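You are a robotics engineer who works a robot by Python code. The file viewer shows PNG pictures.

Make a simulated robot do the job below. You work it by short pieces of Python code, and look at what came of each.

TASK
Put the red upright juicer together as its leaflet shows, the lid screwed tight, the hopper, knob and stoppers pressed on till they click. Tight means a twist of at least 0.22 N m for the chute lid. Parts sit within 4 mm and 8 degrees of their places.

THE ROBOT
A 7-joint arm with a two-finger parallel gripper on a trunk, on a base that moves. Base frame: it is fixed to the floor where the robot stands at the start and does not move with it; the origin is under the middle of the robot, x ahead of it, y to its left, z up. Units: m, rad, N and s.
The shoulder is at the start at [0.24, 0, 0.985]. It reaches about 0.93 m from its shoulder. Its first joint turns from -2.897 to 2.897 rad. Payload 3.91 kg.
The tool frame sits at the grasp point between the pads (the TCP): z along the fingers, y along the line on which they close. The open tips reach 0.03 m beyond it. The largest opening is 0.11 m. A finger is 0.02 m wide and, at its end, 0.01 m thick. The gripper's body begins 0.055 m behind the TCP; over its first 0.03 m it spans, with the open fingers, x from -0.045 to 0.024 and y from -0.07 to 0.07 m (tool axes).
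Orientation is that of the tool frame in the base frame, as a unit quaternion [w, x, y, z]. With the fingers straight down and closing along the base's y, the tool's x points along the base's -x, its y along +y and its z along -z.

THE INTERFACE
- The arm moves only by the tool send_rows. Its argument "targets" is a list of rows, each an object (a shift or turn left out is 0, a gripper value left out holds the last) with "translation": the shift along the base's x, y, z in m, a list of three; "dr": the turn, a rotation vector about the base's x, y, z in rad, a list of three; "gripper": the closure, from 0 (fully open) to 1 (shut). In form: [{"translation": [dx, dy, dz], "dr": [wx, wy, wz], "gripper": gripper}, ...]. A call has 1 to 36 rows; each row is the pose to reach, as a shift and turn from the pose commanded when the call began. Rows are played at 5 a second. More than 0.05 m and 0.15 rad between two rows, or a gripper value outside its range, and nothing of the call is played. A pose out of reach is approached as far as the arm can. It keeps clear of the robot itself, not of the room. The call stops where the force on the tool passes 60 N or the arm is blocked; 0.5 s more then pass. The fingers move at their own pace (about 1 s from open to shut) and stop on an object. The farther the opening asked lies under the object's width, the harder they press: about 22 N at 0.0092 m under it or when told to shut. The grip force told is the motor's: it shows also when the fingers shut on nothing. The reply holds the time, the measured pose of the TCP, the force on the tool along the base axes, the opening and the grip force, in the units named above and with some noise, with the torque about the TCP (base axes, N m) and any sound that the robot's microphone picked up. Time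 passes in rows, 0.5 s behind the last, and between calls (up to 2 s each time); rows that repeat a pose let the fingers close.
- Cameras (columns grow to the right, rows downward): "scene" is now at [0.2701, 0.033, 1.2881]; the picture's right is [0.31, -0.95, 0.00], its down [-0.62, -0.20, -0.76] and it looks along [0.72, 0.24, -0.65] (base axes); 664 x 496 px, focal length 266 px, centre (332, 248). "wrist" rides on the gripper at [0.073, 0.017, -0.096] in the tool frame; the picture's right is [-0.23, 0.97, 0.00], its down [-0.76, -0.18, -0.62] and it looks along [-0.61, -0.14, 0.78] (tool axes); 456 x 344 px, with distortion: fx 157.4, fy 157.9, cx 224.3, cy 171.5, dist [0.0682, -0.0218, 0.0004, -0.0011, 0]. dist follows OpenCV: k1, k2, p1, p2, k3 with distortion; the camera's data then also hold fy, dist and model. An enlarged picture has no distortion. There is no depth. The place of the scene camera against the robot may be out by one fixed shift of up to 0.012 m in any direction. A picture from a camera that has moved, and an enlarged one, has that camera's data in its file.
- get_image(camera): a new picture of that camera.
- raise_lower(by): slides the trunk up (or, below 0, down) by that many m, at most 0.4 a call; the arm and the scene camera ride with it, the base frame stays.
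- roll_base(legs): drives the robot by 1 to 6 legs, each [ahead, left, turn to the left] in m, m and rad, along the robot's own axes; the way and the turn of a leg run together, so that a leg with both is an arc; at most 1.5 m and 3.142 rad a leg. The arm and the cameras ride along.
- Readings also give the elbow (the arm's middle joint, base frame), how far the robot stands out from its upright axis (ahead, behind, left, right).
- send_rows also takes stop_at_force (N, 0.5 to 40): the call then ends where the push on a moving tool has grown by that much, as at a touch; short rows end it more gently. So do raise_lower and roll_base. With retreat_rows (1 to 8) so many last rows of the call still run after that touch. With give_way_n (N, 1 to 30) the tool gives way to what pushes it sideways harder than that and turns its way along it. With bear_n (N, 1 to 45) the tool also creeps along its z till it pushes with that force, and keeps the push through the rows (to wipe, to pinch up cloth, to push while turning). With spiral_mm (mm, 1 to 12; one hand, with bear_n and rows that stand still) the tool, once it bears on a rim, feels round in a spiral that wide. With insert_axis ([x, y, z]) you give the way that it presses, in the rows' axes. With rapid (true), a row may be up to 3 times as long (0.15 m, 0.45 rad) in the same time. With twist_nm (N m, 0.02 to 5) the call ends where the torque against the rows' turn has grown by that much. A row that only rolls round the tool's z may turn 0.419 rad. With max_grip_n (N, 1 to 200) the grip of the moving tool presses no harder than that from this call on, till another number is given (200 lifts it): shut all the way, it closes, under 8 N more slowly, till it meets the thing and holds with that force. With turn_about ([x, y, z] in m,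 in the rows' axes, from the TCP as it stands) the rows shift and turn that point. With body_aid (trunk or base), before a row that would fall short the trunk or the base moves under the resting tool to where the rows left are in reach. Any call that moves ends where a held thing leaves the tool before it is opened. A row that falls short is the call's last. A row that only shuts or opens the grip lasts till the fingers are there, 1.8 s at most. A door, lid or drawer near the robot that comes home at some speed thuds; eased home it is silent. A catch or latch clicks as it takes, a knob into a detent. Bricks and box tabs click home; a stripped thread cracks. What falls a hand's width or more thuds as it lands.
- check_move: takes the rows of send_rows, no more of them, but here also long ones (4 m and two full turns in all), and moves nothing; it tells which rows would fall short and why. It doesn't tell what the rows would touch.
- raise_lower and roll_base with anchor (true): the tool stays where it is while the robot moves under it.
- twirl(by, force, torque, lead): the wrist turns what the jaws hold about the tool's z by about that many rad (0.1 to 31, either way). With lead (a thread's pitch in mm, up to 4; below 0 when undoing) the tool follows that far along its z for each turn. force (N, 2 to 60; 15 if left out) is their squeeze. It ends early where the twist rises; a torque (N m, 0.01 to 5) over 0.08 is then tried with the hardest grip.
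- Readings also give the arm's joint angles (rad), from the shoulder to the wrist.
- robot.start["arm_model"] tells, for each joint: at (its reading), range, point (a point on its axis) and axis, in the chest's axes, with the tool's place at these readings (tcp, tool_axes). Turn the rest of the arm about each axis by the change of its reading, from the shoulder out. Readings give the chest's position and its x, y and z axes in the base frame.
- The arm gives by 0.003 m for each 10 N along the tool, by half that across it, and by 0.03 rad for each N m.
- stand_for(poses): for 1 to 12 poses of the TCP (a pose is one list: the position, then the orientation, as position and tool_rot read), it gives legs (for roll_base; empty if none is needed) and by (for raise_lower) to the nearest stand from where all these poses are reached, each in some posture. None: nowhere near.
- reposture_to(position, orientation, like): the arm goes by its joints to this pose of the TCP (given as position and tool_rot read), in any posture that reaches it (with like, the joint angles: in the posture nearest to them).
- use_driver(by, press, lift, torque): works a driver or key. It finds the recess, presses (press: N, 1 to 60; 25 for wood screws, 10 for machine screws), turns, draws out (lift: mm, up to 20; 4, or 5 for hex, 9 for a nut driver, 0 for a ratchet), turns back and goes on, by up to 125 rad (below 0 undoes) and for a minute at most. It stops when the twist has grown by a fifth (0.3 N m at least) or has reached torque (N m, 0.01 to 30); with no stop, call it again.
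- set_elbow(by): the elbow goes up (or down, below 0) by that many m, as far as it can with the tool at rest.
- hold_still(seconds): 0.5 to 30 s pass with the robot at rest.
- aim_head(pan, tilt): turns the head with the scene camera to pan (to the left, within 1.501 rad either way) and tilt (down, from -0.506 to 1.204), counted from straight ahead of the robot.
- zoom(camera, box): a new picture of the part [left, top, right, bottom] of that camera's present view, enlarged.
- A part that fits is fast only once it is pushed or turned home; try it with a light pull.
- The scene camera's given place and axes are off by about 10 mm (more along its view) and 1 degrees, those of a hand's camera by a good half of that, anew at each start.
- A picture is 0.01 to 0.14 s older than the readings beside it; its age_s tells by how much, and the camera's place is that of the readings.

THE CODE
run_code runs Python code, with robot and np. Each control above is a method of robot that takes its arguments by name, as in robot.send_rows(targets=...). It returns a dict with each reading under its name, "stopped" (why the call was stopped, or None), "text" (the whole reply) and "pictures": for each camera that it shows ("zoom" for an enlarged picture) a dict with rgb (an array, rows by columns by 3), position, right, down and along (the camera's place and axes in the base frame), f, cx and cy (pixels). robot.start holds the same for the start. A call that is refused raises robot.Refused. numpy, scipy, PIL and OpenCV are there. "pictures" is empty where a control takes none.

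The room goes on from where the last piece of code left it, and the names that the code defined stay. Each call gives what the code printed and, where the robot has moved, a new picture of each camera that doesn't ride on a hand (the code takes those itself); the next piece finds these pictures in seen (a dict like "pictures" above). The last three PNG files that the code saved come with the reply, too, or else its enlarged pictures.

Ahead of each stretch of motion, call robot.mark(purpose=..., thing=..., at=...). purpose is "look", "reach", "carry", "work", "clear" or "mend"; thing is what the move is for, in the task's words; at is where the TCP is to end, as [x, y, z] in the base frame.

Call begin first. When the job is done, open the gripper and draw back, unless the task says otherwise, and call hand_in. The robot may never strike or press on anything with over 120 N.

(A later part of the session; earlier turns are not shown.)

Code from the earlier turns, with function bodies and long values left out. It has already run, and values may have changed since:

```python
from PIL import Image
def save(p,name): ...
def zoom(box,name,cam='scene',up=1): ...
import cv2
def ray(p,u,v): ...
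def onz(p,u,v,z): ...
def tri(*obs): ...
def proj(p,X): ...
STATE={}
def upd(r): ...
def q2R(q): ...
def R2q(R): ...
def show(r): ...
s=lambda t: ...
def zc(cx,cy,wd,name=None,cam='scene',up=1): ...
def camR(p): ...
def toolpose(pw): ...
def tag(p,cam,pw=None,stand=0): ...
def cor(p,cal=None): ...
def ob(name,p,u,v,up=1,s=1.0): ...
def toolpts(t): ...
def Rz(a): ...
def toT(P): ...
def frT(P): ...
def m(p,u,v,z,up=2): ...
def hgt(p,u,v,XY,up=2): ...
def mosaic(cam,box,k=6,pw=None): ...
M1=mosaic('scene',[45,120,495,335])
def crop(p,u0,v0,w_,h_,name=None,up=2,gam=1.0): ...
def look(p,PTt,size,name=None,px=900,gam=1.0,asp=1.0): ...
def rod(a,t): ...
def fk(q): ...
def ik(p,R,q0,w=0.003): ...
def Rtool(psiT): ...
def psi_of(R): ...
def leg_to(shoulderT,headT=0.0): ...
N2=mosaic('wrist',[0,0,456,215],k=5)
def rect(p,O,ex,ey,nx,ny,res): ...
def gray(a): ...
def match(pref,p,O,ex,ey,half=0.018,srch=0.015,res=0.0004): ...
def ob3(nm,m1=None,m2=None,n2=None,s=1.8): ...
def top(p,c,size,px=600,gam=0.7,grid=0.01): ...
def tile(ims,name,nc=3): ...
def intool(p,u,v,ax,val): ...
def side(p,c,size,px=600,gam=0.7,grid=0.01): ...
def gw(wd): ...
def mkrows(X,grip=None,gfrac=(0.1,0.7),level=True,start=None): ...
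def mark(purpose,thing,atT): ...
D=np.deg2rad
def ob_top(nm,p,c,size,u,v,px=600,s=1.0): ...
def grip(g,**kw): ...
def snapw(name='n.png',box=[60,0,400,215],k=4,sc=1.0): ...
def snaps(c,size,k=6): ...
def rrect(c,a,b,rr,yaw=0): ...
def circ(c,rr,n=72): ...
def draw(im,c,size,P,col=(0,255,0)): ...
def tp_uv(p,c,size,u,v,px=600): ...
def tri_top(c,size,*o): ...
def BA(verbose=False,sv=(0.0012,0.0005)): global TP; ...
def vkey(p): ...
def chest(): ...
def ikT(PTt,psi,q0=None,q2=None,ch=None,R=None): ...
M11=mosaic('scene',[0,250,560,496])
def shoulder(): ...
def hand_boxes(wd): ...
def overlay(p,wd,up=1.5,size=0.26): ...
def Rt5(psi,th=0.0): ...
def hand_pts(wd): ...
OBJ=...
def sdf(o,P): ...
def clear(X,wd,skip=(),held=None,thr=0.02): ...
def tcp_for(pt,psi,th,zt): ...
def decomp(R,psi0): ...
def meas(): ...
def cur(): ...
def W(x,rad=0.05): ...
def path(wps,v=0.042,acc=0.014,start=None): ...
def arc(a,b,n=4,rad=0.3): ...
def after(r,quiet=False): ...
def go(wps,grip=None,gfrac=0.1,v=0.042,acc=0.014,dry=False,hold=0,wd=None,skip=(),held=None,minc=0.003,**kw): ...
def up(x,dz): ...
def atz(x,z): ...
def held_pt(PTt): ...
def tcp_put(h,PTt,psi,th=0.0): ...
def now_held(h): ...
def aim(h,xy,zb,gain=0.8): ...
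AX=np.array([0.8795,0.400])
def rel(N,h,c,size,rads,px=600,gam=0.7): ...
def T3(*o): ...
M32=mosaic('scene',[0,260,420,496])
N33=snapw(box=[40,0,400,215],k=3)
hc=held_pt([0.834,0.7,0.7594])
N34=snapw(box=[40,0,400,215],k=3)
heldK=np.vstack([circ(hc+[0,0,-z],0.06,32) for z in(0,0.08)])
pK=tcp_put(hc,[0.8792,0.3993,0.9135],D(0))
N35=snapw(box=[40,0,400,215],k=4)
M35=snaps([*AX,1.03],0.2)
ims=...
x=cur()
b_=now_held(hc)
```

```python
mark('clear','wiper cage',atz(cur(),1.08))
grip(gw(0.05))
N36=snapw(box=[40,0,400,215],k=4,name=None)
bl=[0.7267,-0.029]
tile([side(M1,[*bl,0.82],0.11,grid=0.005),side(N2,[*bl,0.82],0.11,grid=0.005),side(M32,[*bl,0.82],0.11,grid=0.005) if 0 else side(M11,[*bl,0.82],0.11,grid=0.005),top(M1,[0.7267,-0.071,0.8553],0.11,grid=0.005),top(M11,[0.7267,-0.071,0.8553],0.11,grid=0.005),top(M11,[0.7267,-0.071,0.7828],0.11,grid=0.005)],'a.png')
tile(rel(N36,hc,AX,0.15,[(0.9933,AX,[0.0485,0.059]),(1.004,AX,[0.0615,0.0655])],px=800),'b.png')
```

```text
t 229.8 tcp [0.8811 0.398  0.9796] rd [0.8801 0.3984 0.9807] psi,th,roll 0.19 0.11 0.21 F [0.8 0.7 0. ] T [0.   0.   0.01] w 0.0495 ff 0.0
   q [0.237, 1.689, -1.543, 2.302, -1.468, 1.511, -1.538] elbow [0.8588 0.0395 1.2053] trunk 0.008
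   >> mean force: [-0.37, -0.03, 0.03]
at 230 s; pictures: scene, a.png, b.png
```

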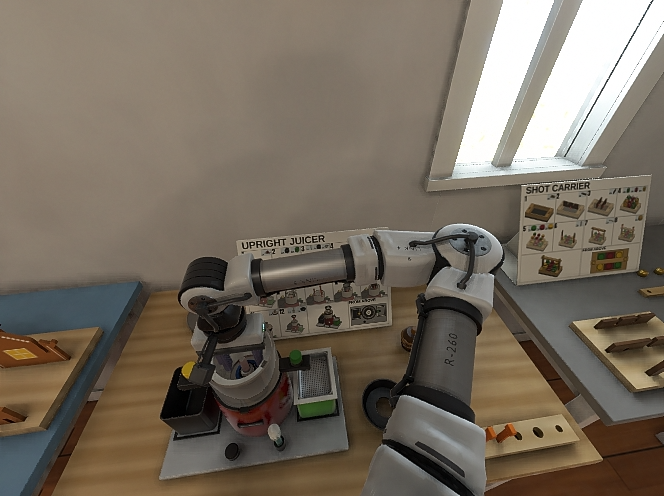

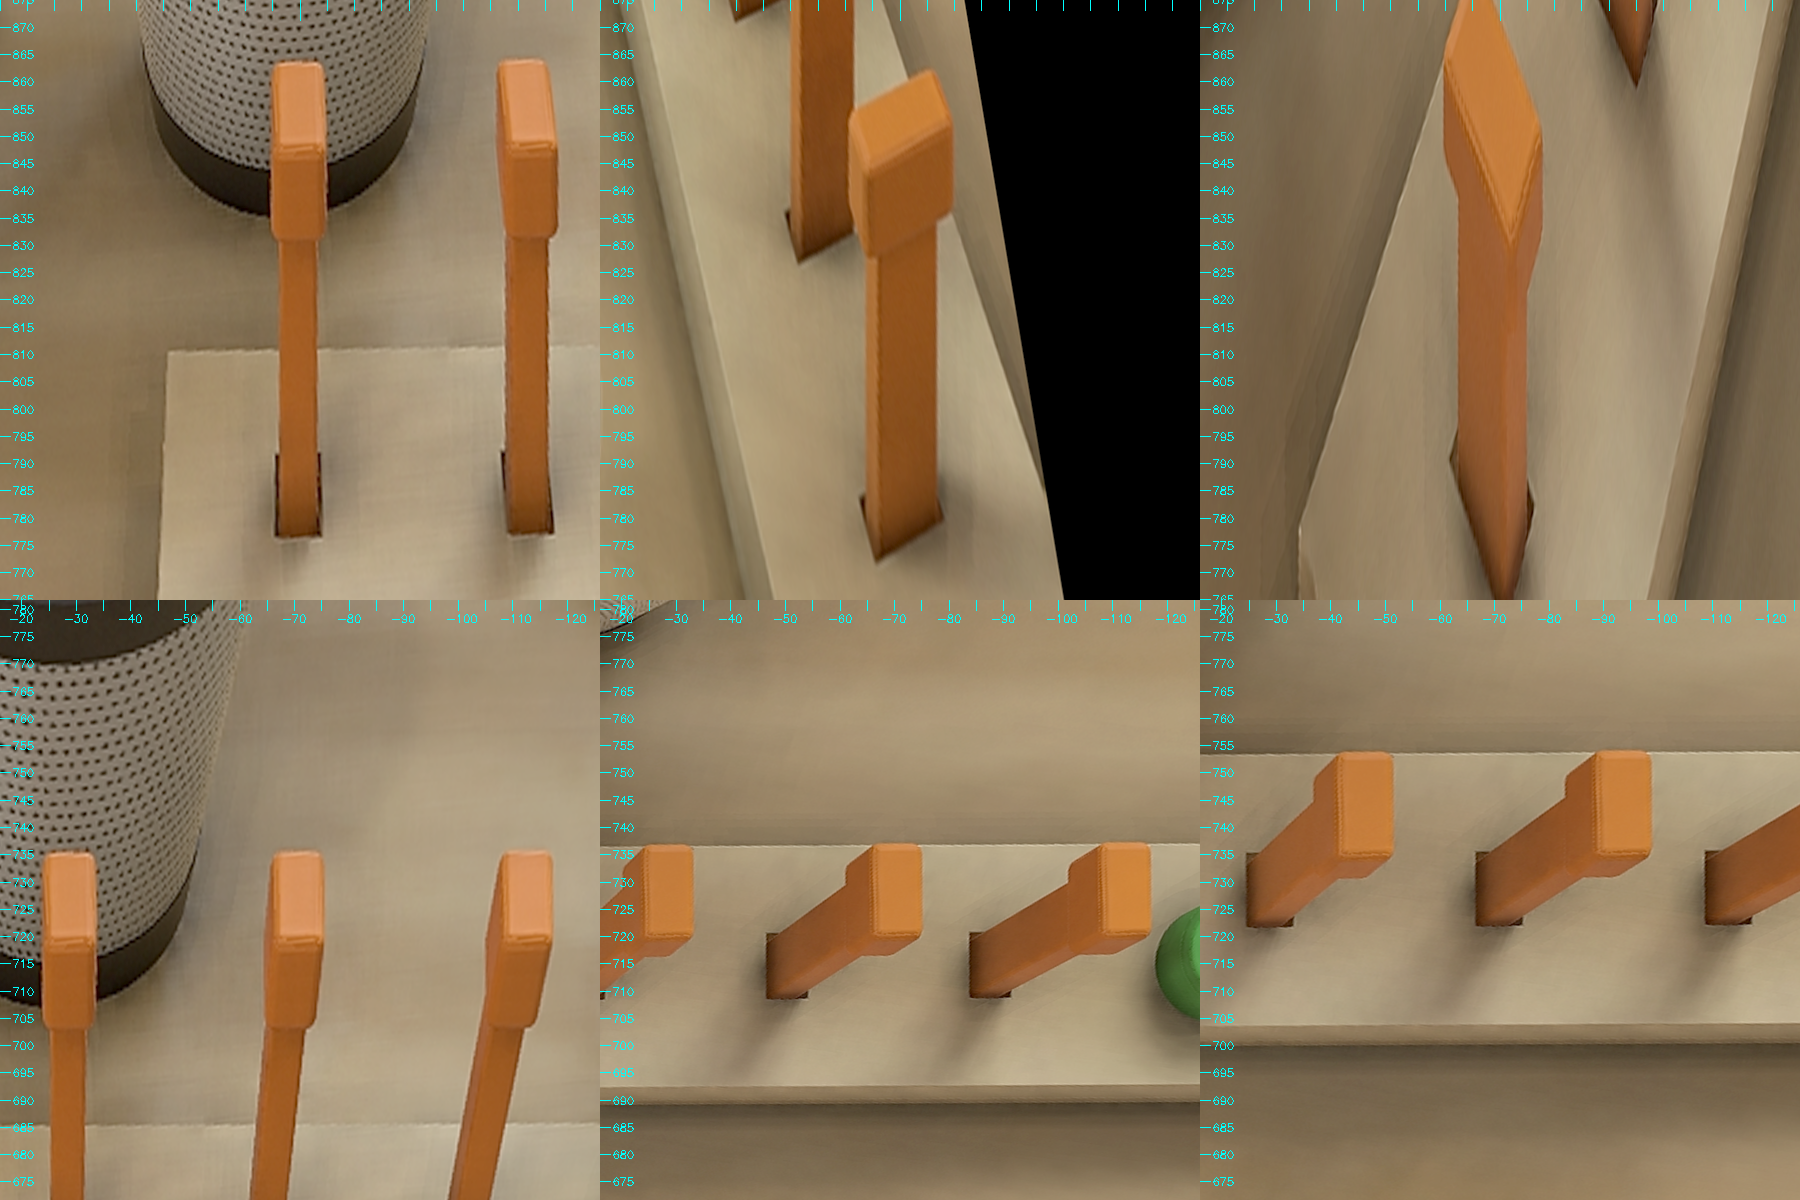

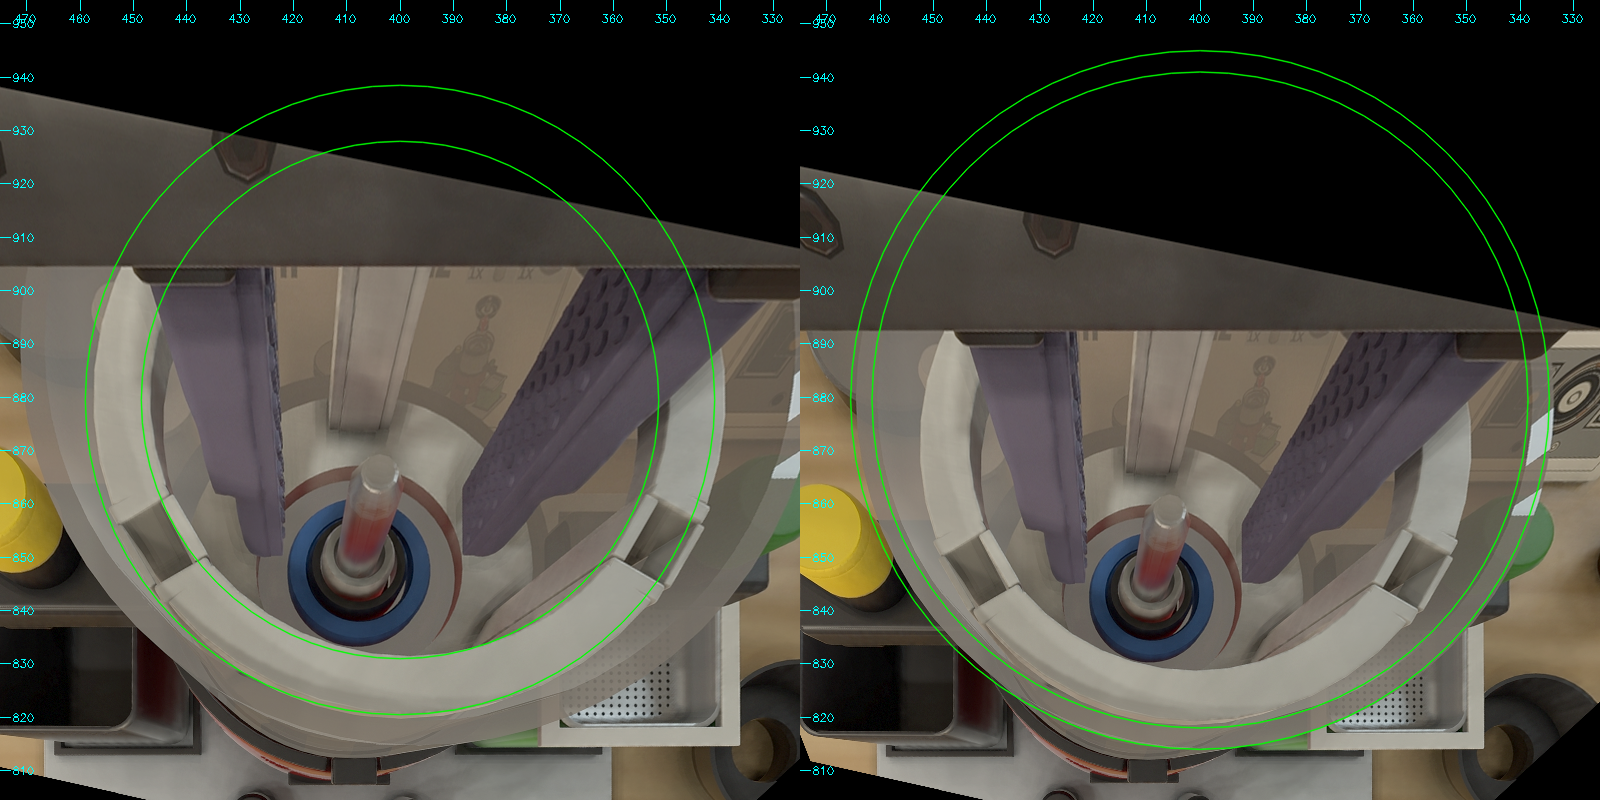

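```python
OBJ['cage']=('tube',0.8803,0.3986,0.047,0.0595,0.9135,0.9935)
for k,l in (('b1',-0.0286),('b2',-0.0707),('b3',-0.1126)): OBJ[k]=('box',0.7278,l,0.009,0.005,0.78,0.8555,0)
g1=np.array([0.7278,-0.0286,0.8755,D(-180),0])
mark('reach','wiper blade',g1)
a_=W(atz(cur(),1.085),0.045); b_=W(atz(g1,0.99),0.06); A_=arc(a_,b_,4)
for w_,z in zip(A_,(1.085,1.07,1.045,1.02)): w_[2]=z
A_[0][3]=D(-30)
X=path([a_]+A_+[b_,W(atz(g1,0.915))],v=0.046); print(len(X))
go([a_]+A_+[b_,W(atz(g1,0.915))],v=0.046,grip=gw(0.026),gfrac=0.25,skip=('shaft',))
N37=snapw(box=[100,30,340,200],k=5); M37=snaps([*AX,0.99],0.16)
tile([top(N37,[0.7278,-0.0286,0.8553],0.04,grid=0.005),top(N37,[0.7278,-0.0286,0.7828],0.04,grid=0.005)]+rel(M37,hc,AX,0.15,[(0.9933,AX,[0.0485,0.059])]),'a.png')
```

```text
28
28 rows; clear {'cage': (5.5, 'finger', 0), 'bowl': (19.8, 'finger', 0)} 
t 235.9 tcp [ 0.7296 -0.0301  0.9161] rd [ 0.7294 -0.0289  0.9166] psi,th,roll -179.62 -0.17 0.00 F [-0.6  0.4  0.8] T [0.03 0.   0.  ] w 0.0258 ff 0.1
   q [1.738, 1.717, -1.758, 2.424, -1.613, 1.337, 0.216] elbow [ 0.381  -0.0718  1.2061] trunk 0.008
   cmd [ 0.7278 -0.0286  0.915  -3.1416  0.    ]
at 236 s; pictures: scene, n.png, a.png
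```

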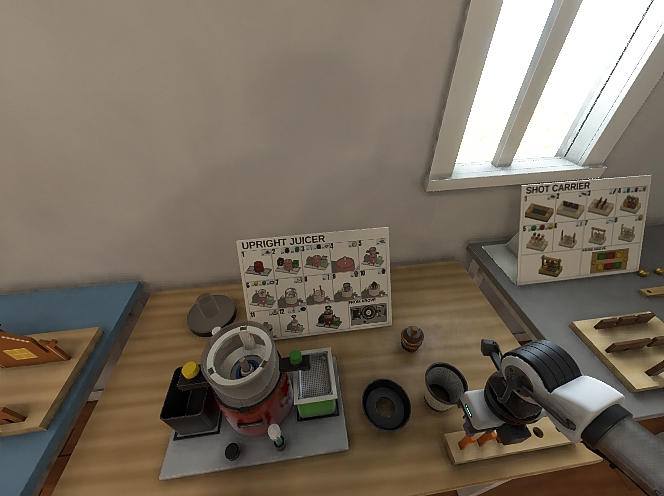

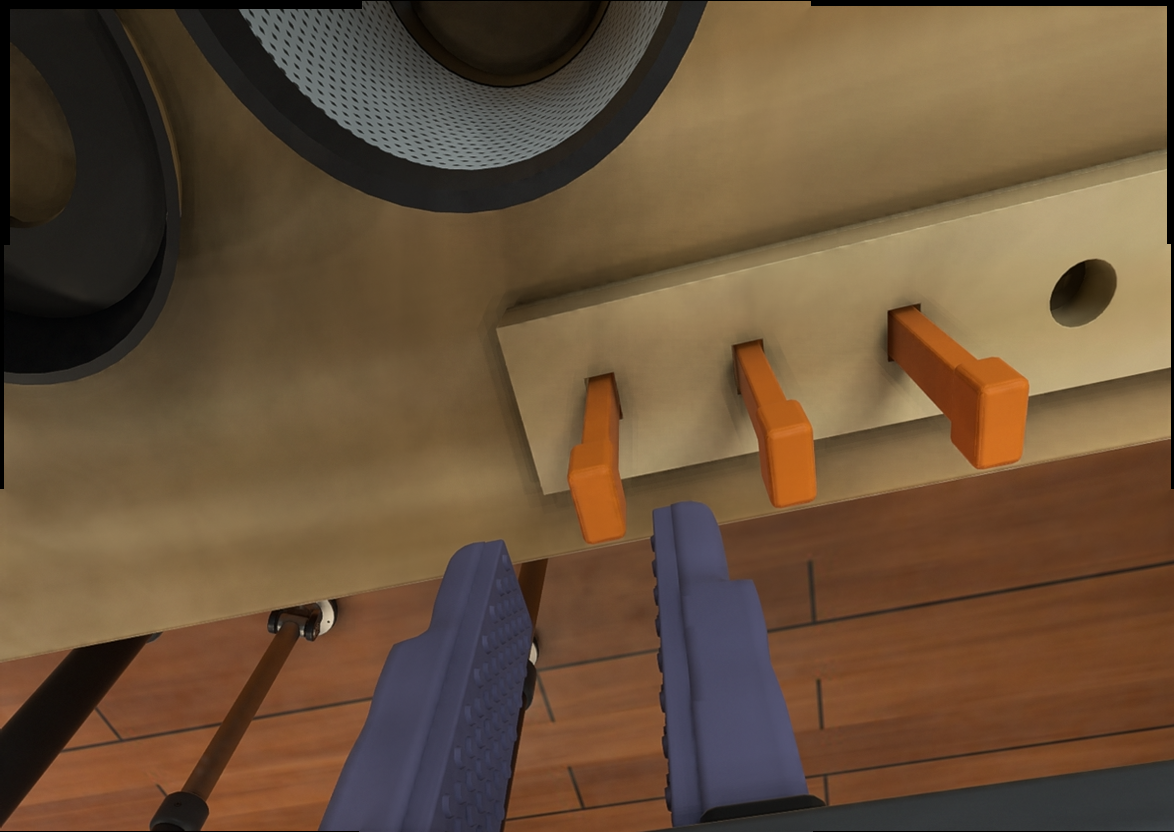

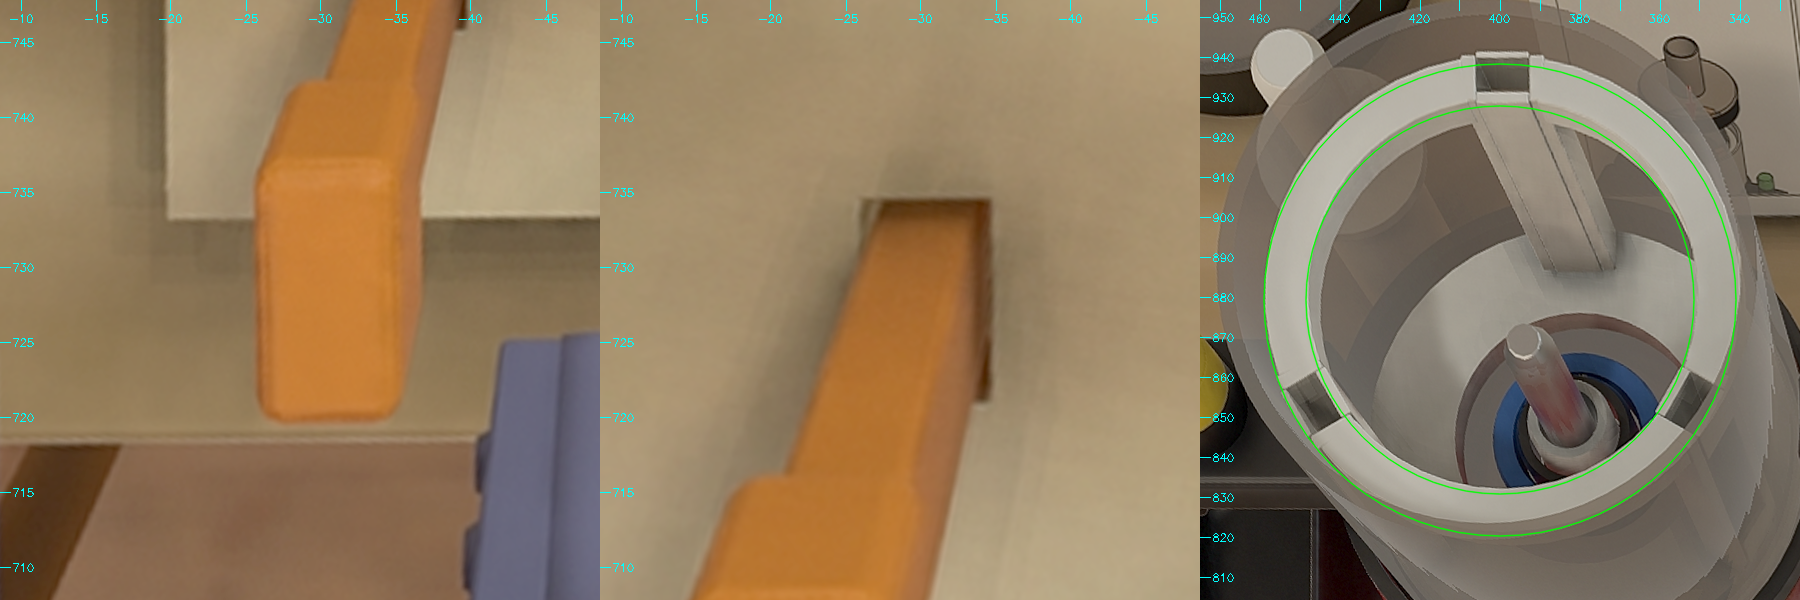

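```python
go([W([0.7272,-0.0289,0.8753,D(-180),0])],v=0.012,acc=0.006,skip=('b1',),stop_at_force=5)
grip(1.0)
assert 0.006<STATE['r']['width']<0.012
ht=held_pt([0.728,-0.0295,0.8553]); print(ht); ht[1]=0.0003
del OBJ['b1']
heldb=np.array([ht+[x,y,z] for x in(-0.008,0.008) for y in(-0.004,0.004) for z in(0,0.03,0.06,0.09)])
sB=[0.9345,0.3988]
p1_=tcp_put(ht,[*sB,1.0093],D(-90)); print(p1_)
mark('carry','wiper blade',p1_)
a_=W(atz(cur(),1.02),0.07); b_=W(atz(p1_,1.15),0.03); A_=arc(a_,b_,4)
for w_,z in zip(A_,(1.07,1.11,1.14,1.15)): w_[2]=z
go([a_]+A_+[b_,W(atz(p1_,1.115))],v=0.044,acc=0.012,held=heldb,skip=('rack',),minc=0.002); b_=now_held(ht); print(b_)
N38=snapw(box=[140,20,320,190],k=6); M38=snaps([*sB,1.03],0.13)
tile([side(N38,[*sB,1.05],0.14,px=900,grid=0.005),side(M38,[*sB,1.05],0.14,px=900,grid=0.005)],'a.png')
tile([top(N38,[*sB,0.9935],0.04,grid=0.005),top(M38,[*sB,0.9935],0.04,grid=0.005),top(N38,[*sB,b_[2]],0.04,grid=0.005)],'b.png')
```

```text
6 rows; clear {'b2': (13.9, 'finger', 5)} 
t 238.1 tcp [ 0.7277 -0.0312  0.8761] rd [ 0.7276 -0.0299  0.8753] psi,th,roll -180.19 -0.18 -0.03 F [ 0.1 -0.2 -0.2] T [0.02 0.03 0.01] w 0.0258 ff 0.1
   q [1.723, 1.658, -1.869, 2.403, -1.737, 1.306, 0.236] elbow [ 0.3824 -0.074   1.1805] trunk 0.008
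   cmd [ 0.7272 -0.0289  0.8753 -3.1416  0.    ]
t 238.9 tcp [ 0.7279 -0.0312  0.876 ] rd [ 0.7278 -0.0299  0.8752] psi,th,roll -180.18 -0.18 -0.04 F [-0.5 -0.2 -0.7] T [-0.   -0.01 -0.01] w 0.009 ff 22.0
   q [1.723, 1.658, -1.869, 2.403, -1.735, 1.306, 0.236] elbow [ 0.3823 -0.0764  1.1794] trunk 0.008
   >> mean force: [-0.06, -0.02, 0.11]
[ 0.0001 -0.0017  0.0207]
[ 0.9342  0.3987  1.03   -1.5708  0.    ]
20 rows; clear {'bowl': (1.9, 'held', 19), 'cage': (10.8, 'held', 19), 'table': (17.1, 'held', 0)} 
Traceback (most recent call last):
  File "code83", line 13, in <module>
    go([a_]+A_+[b_,W(atz(p1_,1.115))],v=0.044,acc=0.012,held=heldb,skip=('rack',),minc=0.002); b_=now_held(ht); print(b_)
    ~~^^^^^^^^^^^^^^^^^^^^^^^^^^^^^^^^^^^^^^^^^^^^^^^^^^^^^^^^^^^^^^^^^^^^^^^^^^^^^^^^^^^^^^^
  File "code50", line 51, in go
    if cl and min(a[0] for a in cl.values())<minc*1000: raise RuntimeError('too close')
                                                        ^^^^^^^^^^^^^^^^^^^^^^^^^^^^^^^
RuntimeError: too close
at 239 s; pictures: scene
```

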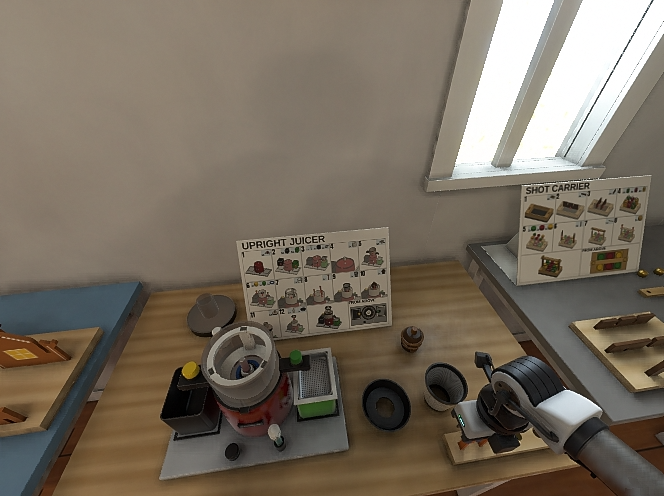

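```python
go([a_]+A_+[b_,W(atz(p1_,1.12))],v=0.044,acc=0.012,held=heldb,skip=('rack',),minc=0.003); b_=now_held(ht); print(b_)
N38=snapw(box=[140,20,320,190],k=6); M38=snaps([*sB,1.03],0.13)
tile([side(N38,[*sB,1.05],0.14,px=900,grid=0.005),side(M38,[*sB,1.05],0.14,px=900,grid=0.005)],'a.png')
tile([top(N38,[*sB,0.9935],0.04,grid=0.005),top(M38,[*sB,0.9935],0.04,grid=0.005),top(N38,[*sB,b_[2]],0.04,grid=0.005)],'b.png')
```

```text
20 rows; clear {'bowl': (5.6, 'held', 19), 'cage': (15.8, 'held', 19), 'table': (17.1, 'held', 0)} 
t 243.4 tcp [0.9339 0.3995 1.1182] rd [0.9342 0.3989 1.1198] psi,th,roll -89.84 0.09 -0.15 F [0.3 0.5 0. ] T [-0.02 -0.01 -0.01] w 0.009 ff 22.0
   q [0.237, 1.944, -1.335, 2.028, -1.131, 1.607, -0.185] elbow [0.8372 0.0524 1.2969] trunk 0.008
   cmd [ 0.9342  0.3987  1.12   -1.5708  0.    ]
[0.9341 0.3995 1.0975]
at 243 s; pictures: scene, n.png, a.png, b.png
```

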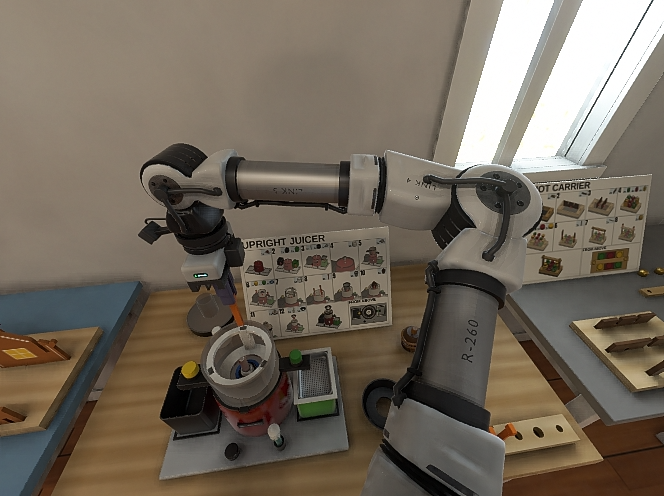

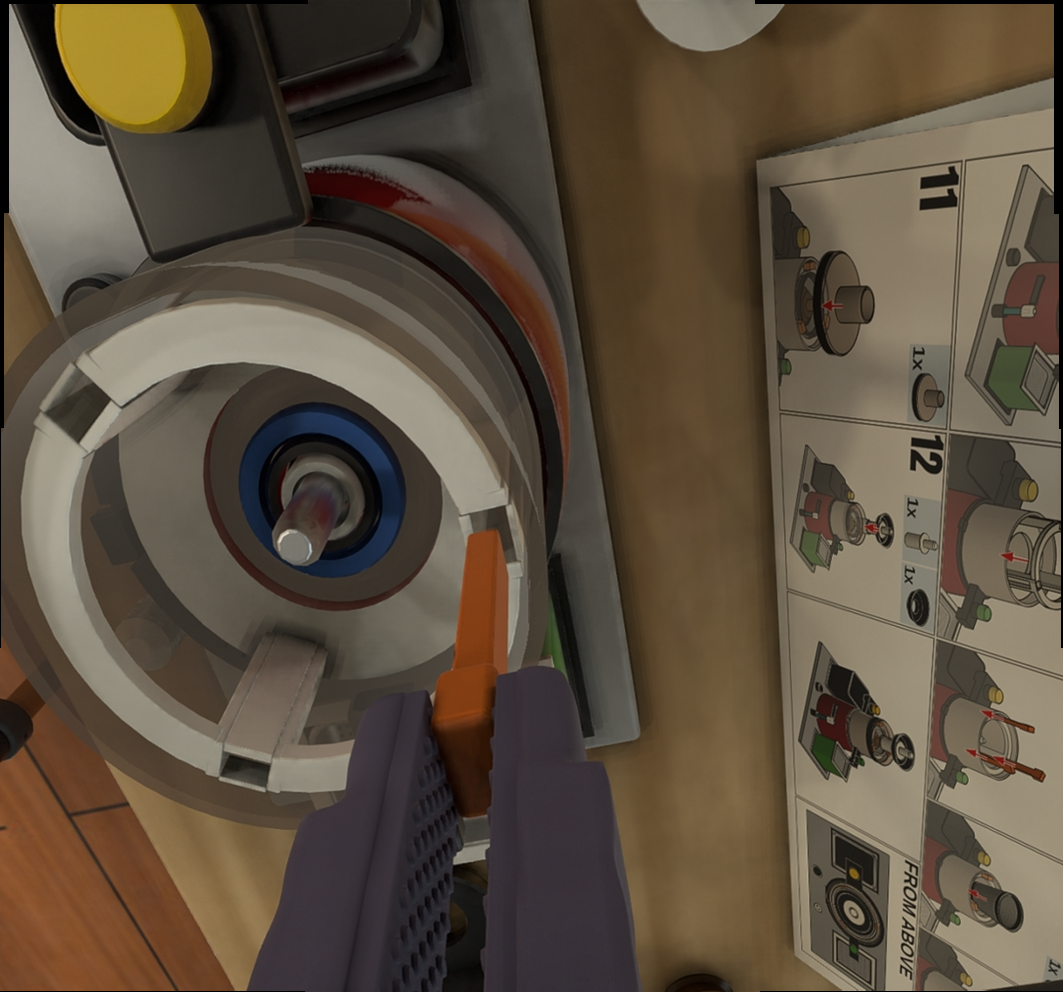

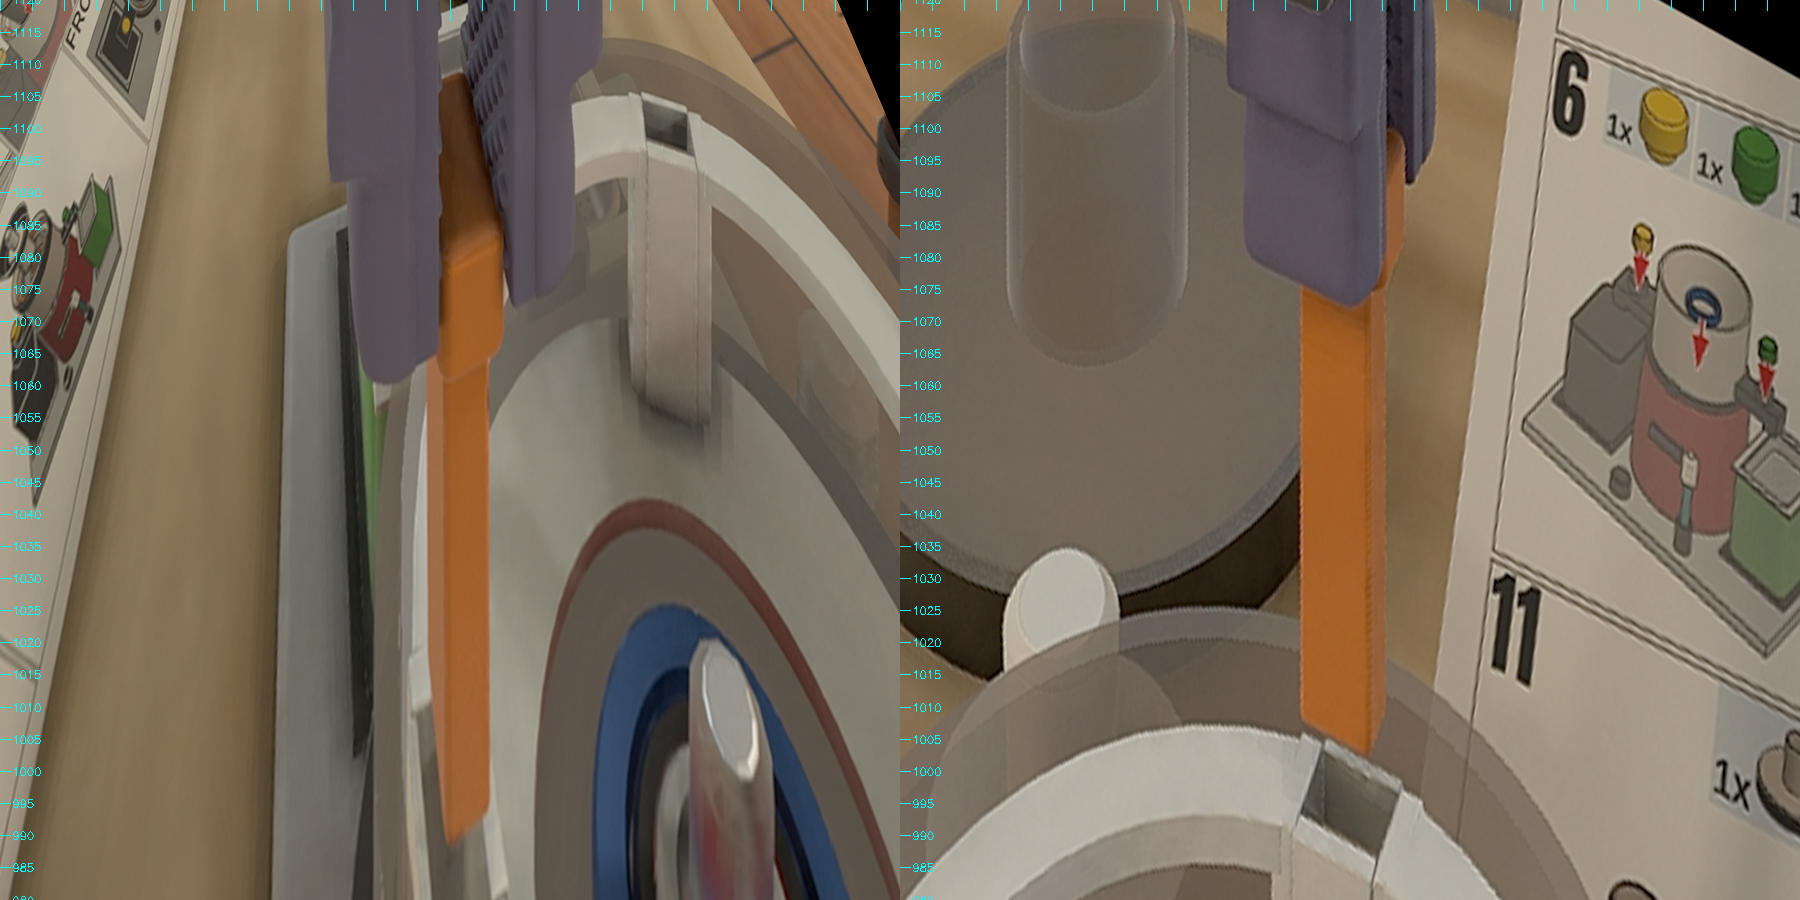

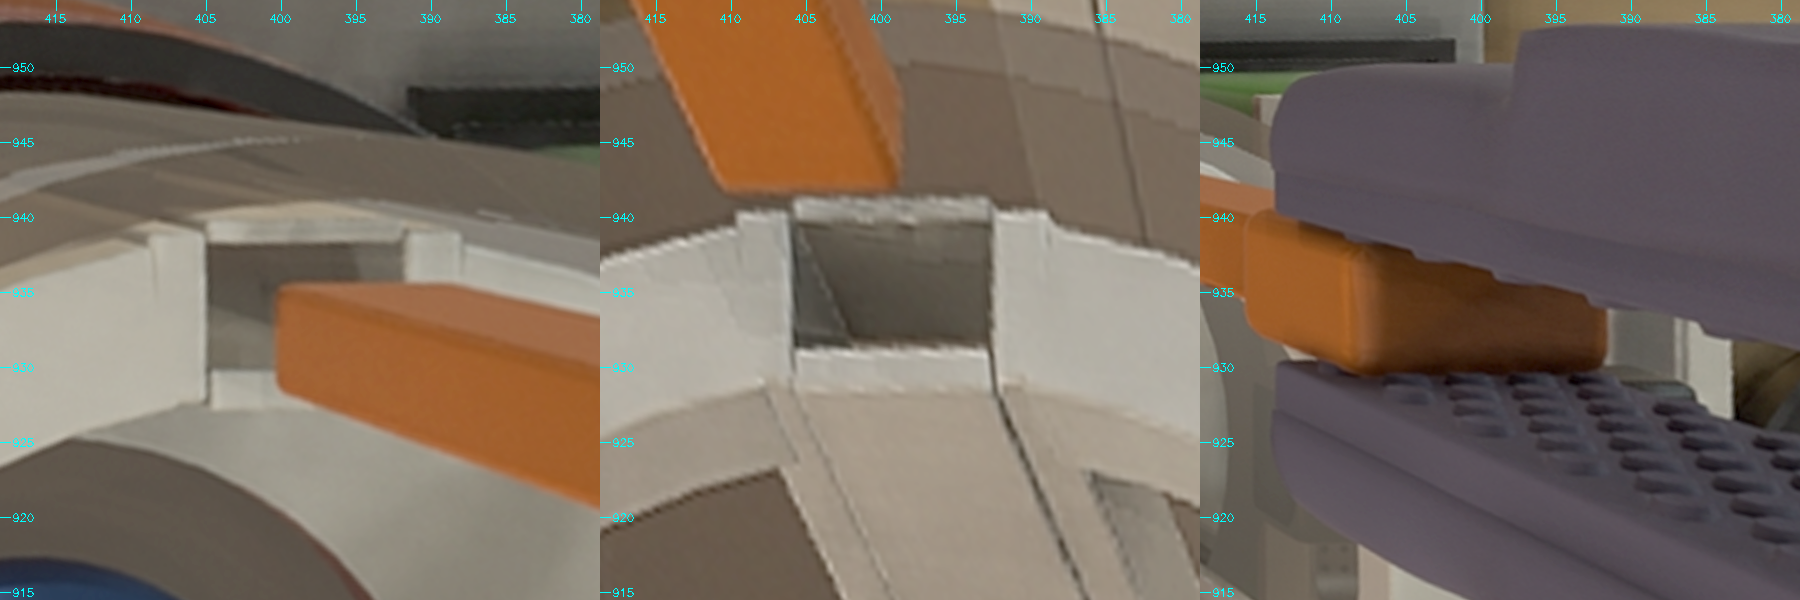

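```python
N38=snapw('n.png',box=[100,20,360,215],k=5)
M38=snaps([0.90,0.4,1.03],0.22)
Image.fromarray(M38['rgb']).save('s.png')
print(now_held(ht),meas(),sB)
```

```text
[0.9341 0.3995 1.0975] [ 0.9339  0.3995  1.1182 -1.568   0.0016] [0.9345, 0.3988]
at 243 s; pictures: n.png, s.png
```

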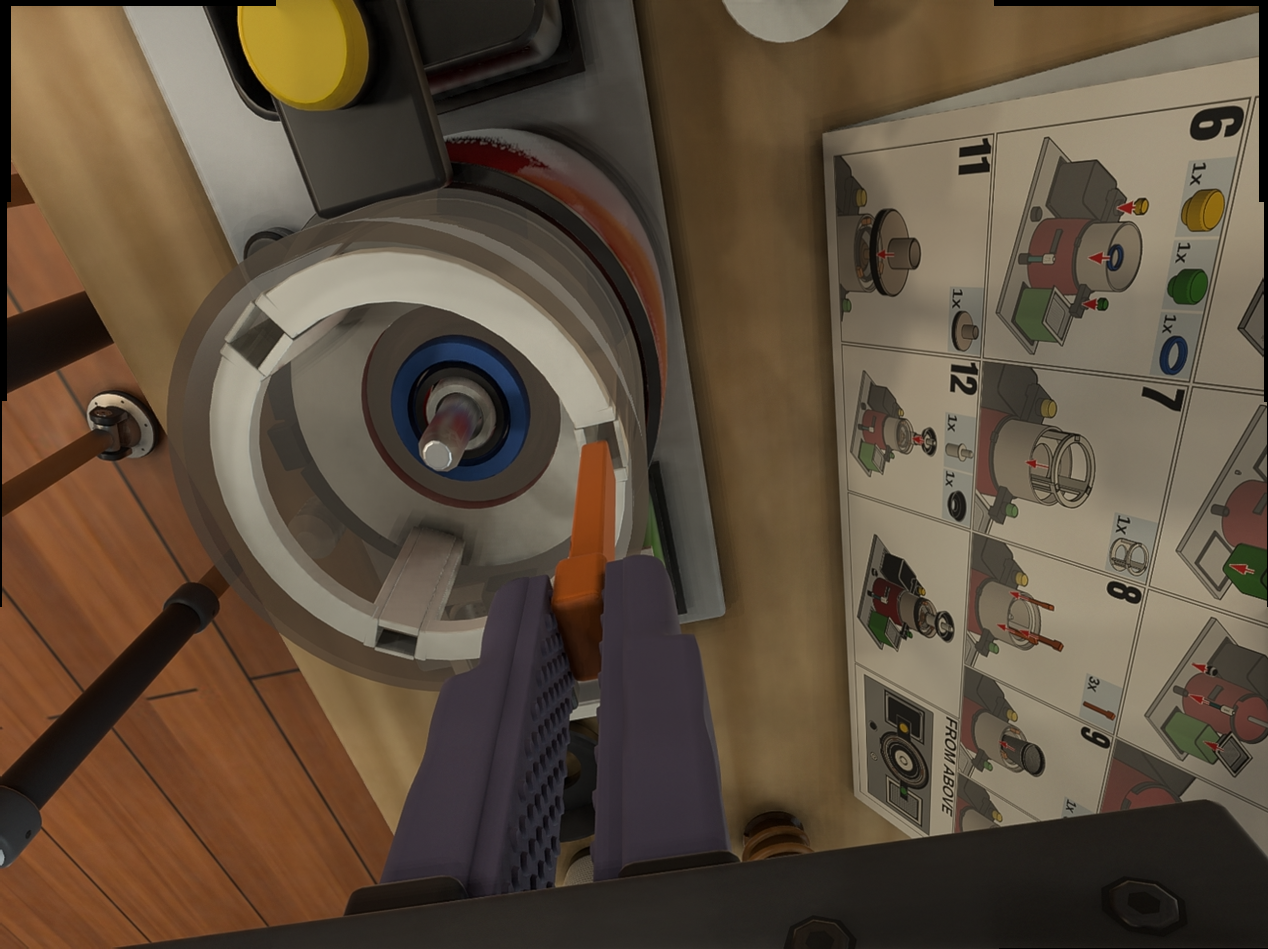

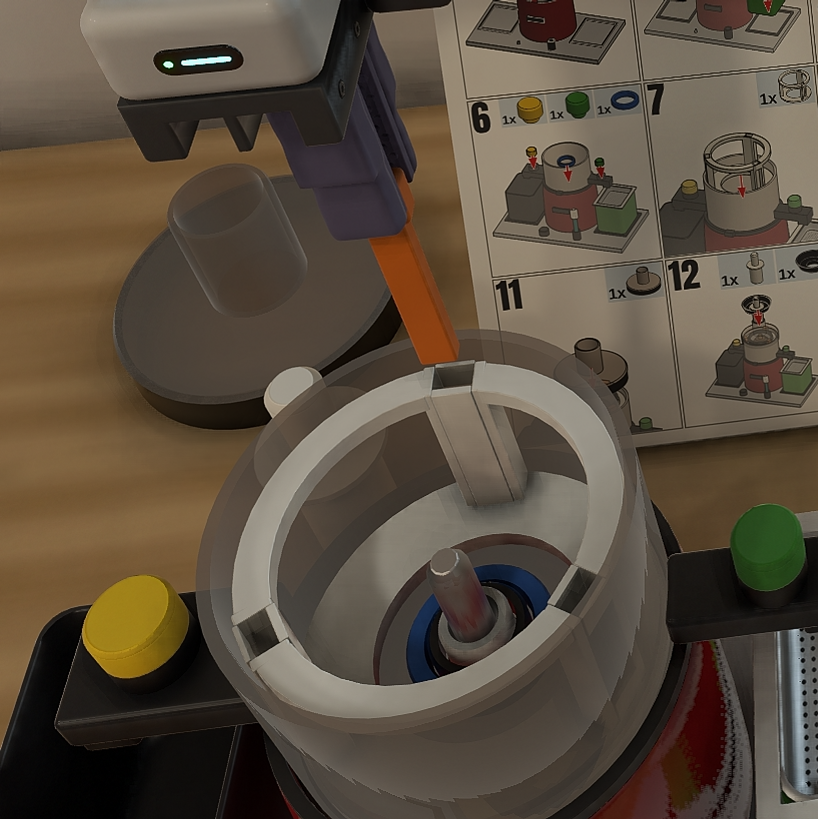

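```python
x=cur()+[0.0003,-0.0007,-0.0105,0,0]
mark('carry','wiper blade 1 into the cage slot',[0.9345,0.398,1.0355])
r=go([W(x)],v=0.006,acc=0.003,skip=('cage','bowl'))
N39=snapw(None,box=[180,60,270,170],k=6)
M39=snaps([0.9345,0.3987,1.0],0.06)
c=[0.9345,0.3987,0.9935]
a=top(N39,c,0.04,px=600,grid=0.005); 
tile([cv2.resize(N39['rgb'],None,fx=600/N39['rgb'].shape[0],fy=600/N39['rgb'].shape[0],interpolation=cv2.INTER_CUBIC),cv2.resize(M39['rgb'],(600,600),interpolation=cv2.INTER_CUBIC),a,top(M39,c,0.04,px=600,grid=0.005)],'n.png',2)
```

```text
4 rows; clear {} 
t 244.3 tcp [0.9361 0.3976 1.1097] rd [0.9353 0.398  1.1109] psi,th,roll -89.82 0.03 -0.31 F [-0.7 -0.3  0.6] T [ 0.02 -0.01 -0.04] w 0.009 ff 21.7
   q [0.241, 1.932, -1.351, 2.039, -1.147, 1.595, -0.187] elbow [0.8401 0.0509 1.2928] trunk 0.008
   cmd [ 0.9345  0.398   1.1095 -1.5708  0.    ]
at 244 s; pictures: scene, n.png
```

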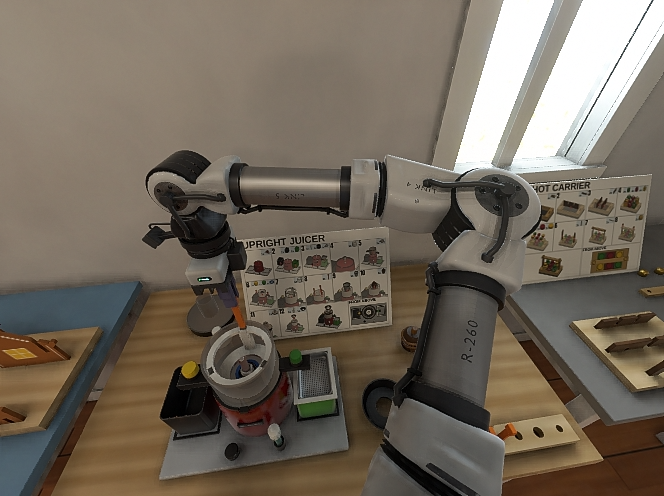

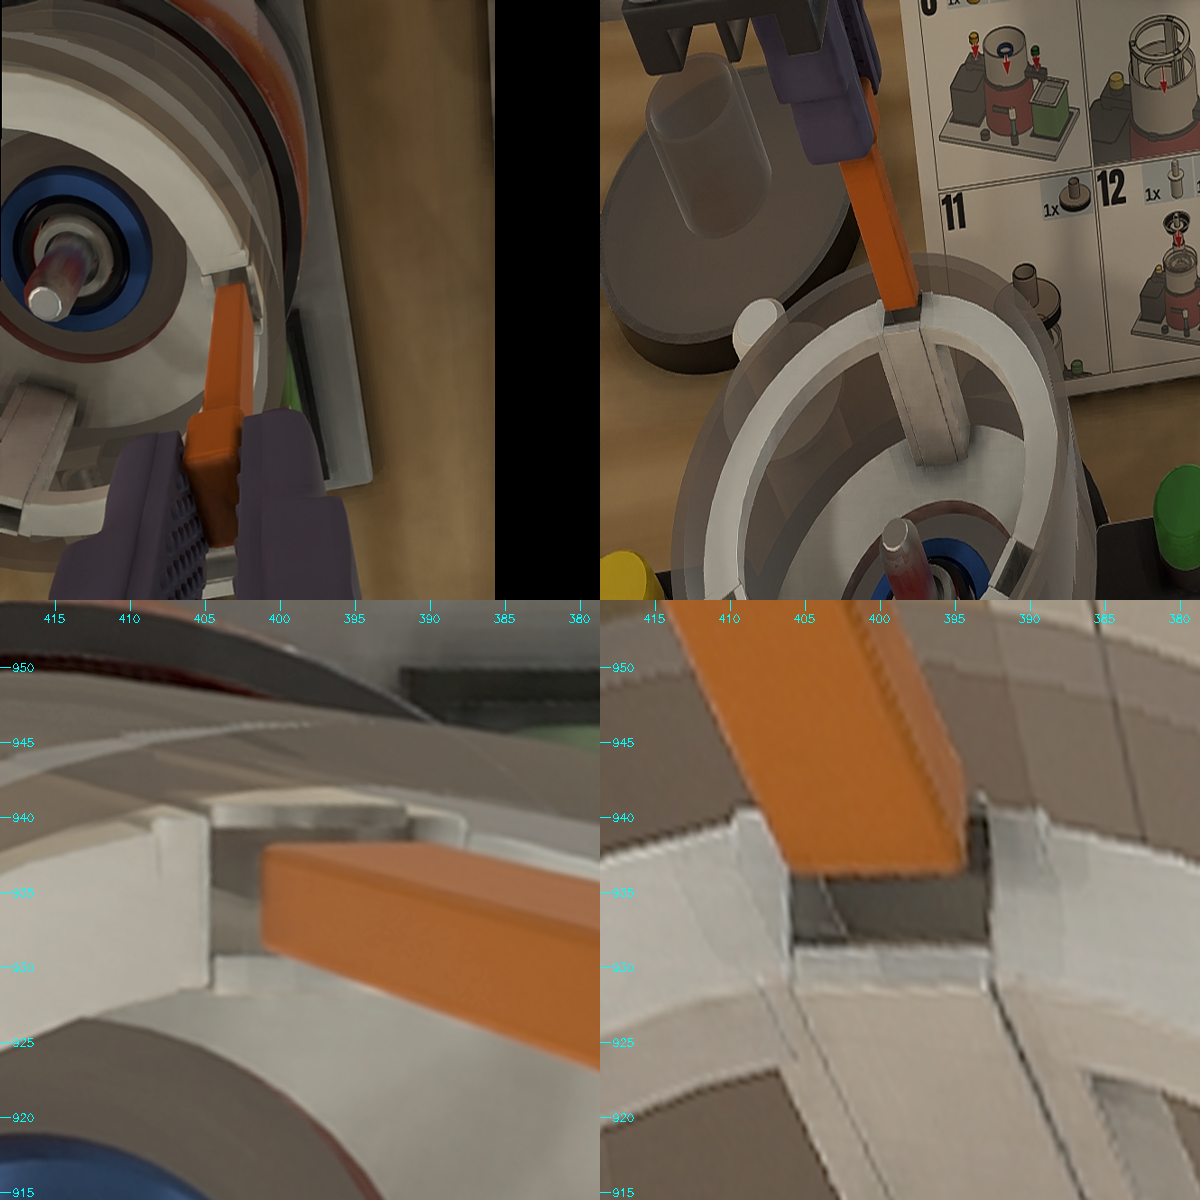

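```python
x=cur()+[0.0001,0.0005,-0.003,0,0]
r=go([W(x,0.001),W(atz(x,1.0357))],v=0.005,acc=0.002,skip=('cage','bowl'),stop_at_force=3)
N40=snapw('n.png',box=[140,40,320,215],k=5)
M40=snaps([0.92,0.3987,1.0],0.10)
Image.fromarray(M40['rgb']).save('s.png')
```

```text
18 rows; clear {} 
t 248.3 tcp [0.9356 0.3978 1.0356] rd [0.9355 0.3994 1.0372] psi,th,roll -89.84 0.19 -0.20 F [-0.4  0.3  0.2] T [-0.04 -0.03  0.02] w 0.009 ff 22.0
   q [0.227, 1.855, -1.497, 2.108, -1.286, 1.491, -0.148] elbow [0.8505 0.0493 1.2622] trunk 0.008
   cmd [ 0.9346  0.3985  1.0357 -1.5708  0.    ]
at 248 s; pictures: scene, n.png, s.png
```

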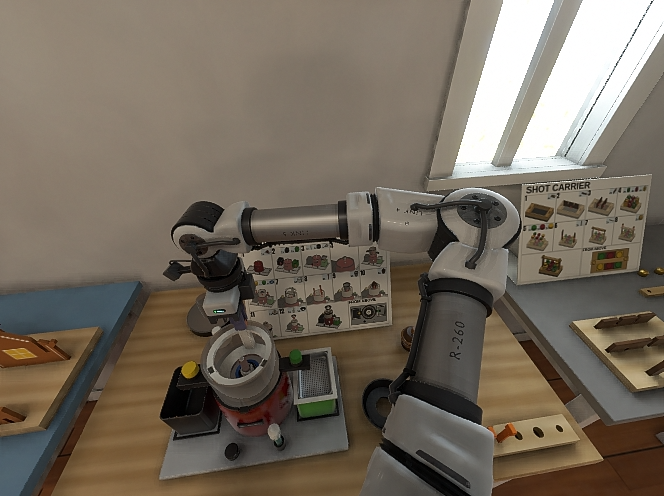

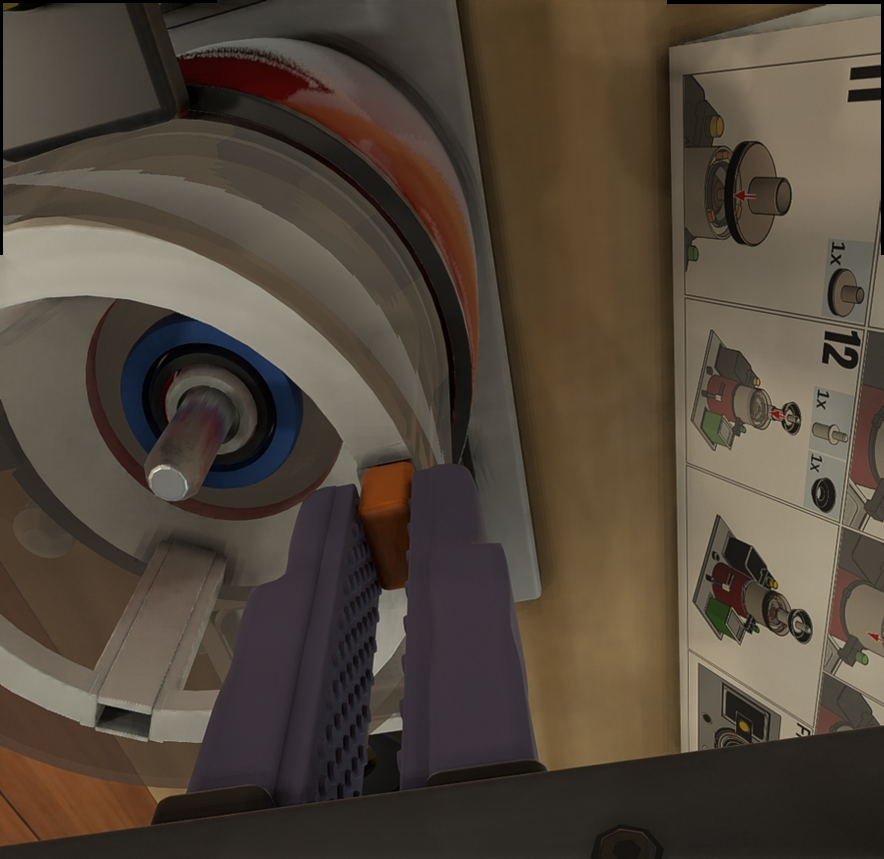

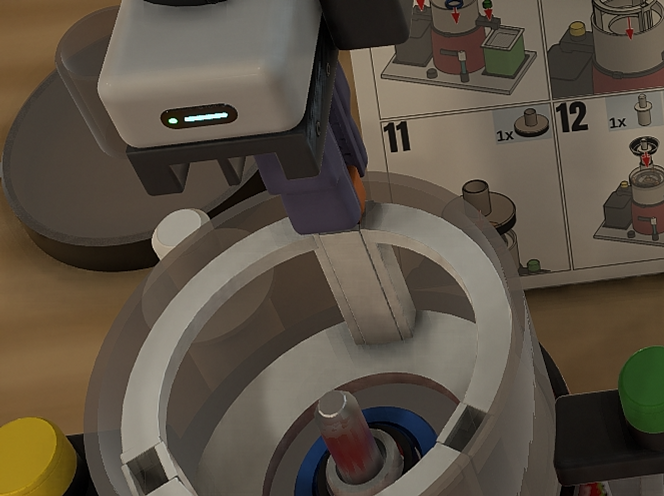

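```python
mark('clear','wiper blade 1',cur())
r=grip(gw(0.026))
N41=snapw('n.png',box=[160,80,320,215],k=6)
M41=snaps([0.92,0.3987,1.0],0.10)
Image.fromarray(M41['rgb']).save('s.png')
```

```text
t 249.1 tcp [0.9363 0.4    1.0359] rd [0.9359 0.4005 1.0363] psi,th,roll -89.82 0.14 -0.24 F [-0.1  0.7 -0.1] T [ 0.01 -0.05  0.05] w 0.0262 ff 0.0
   q [0.223, 1.857, -1.497, 2.108, -1.286, 1.491, -0.147] elbow [0.849  0.0501 1.2634] trunk 0.008
   >> mean force: [0.25, 0.14, -0.09]
at 249 s; pictures: scene, n.png, s.png
```

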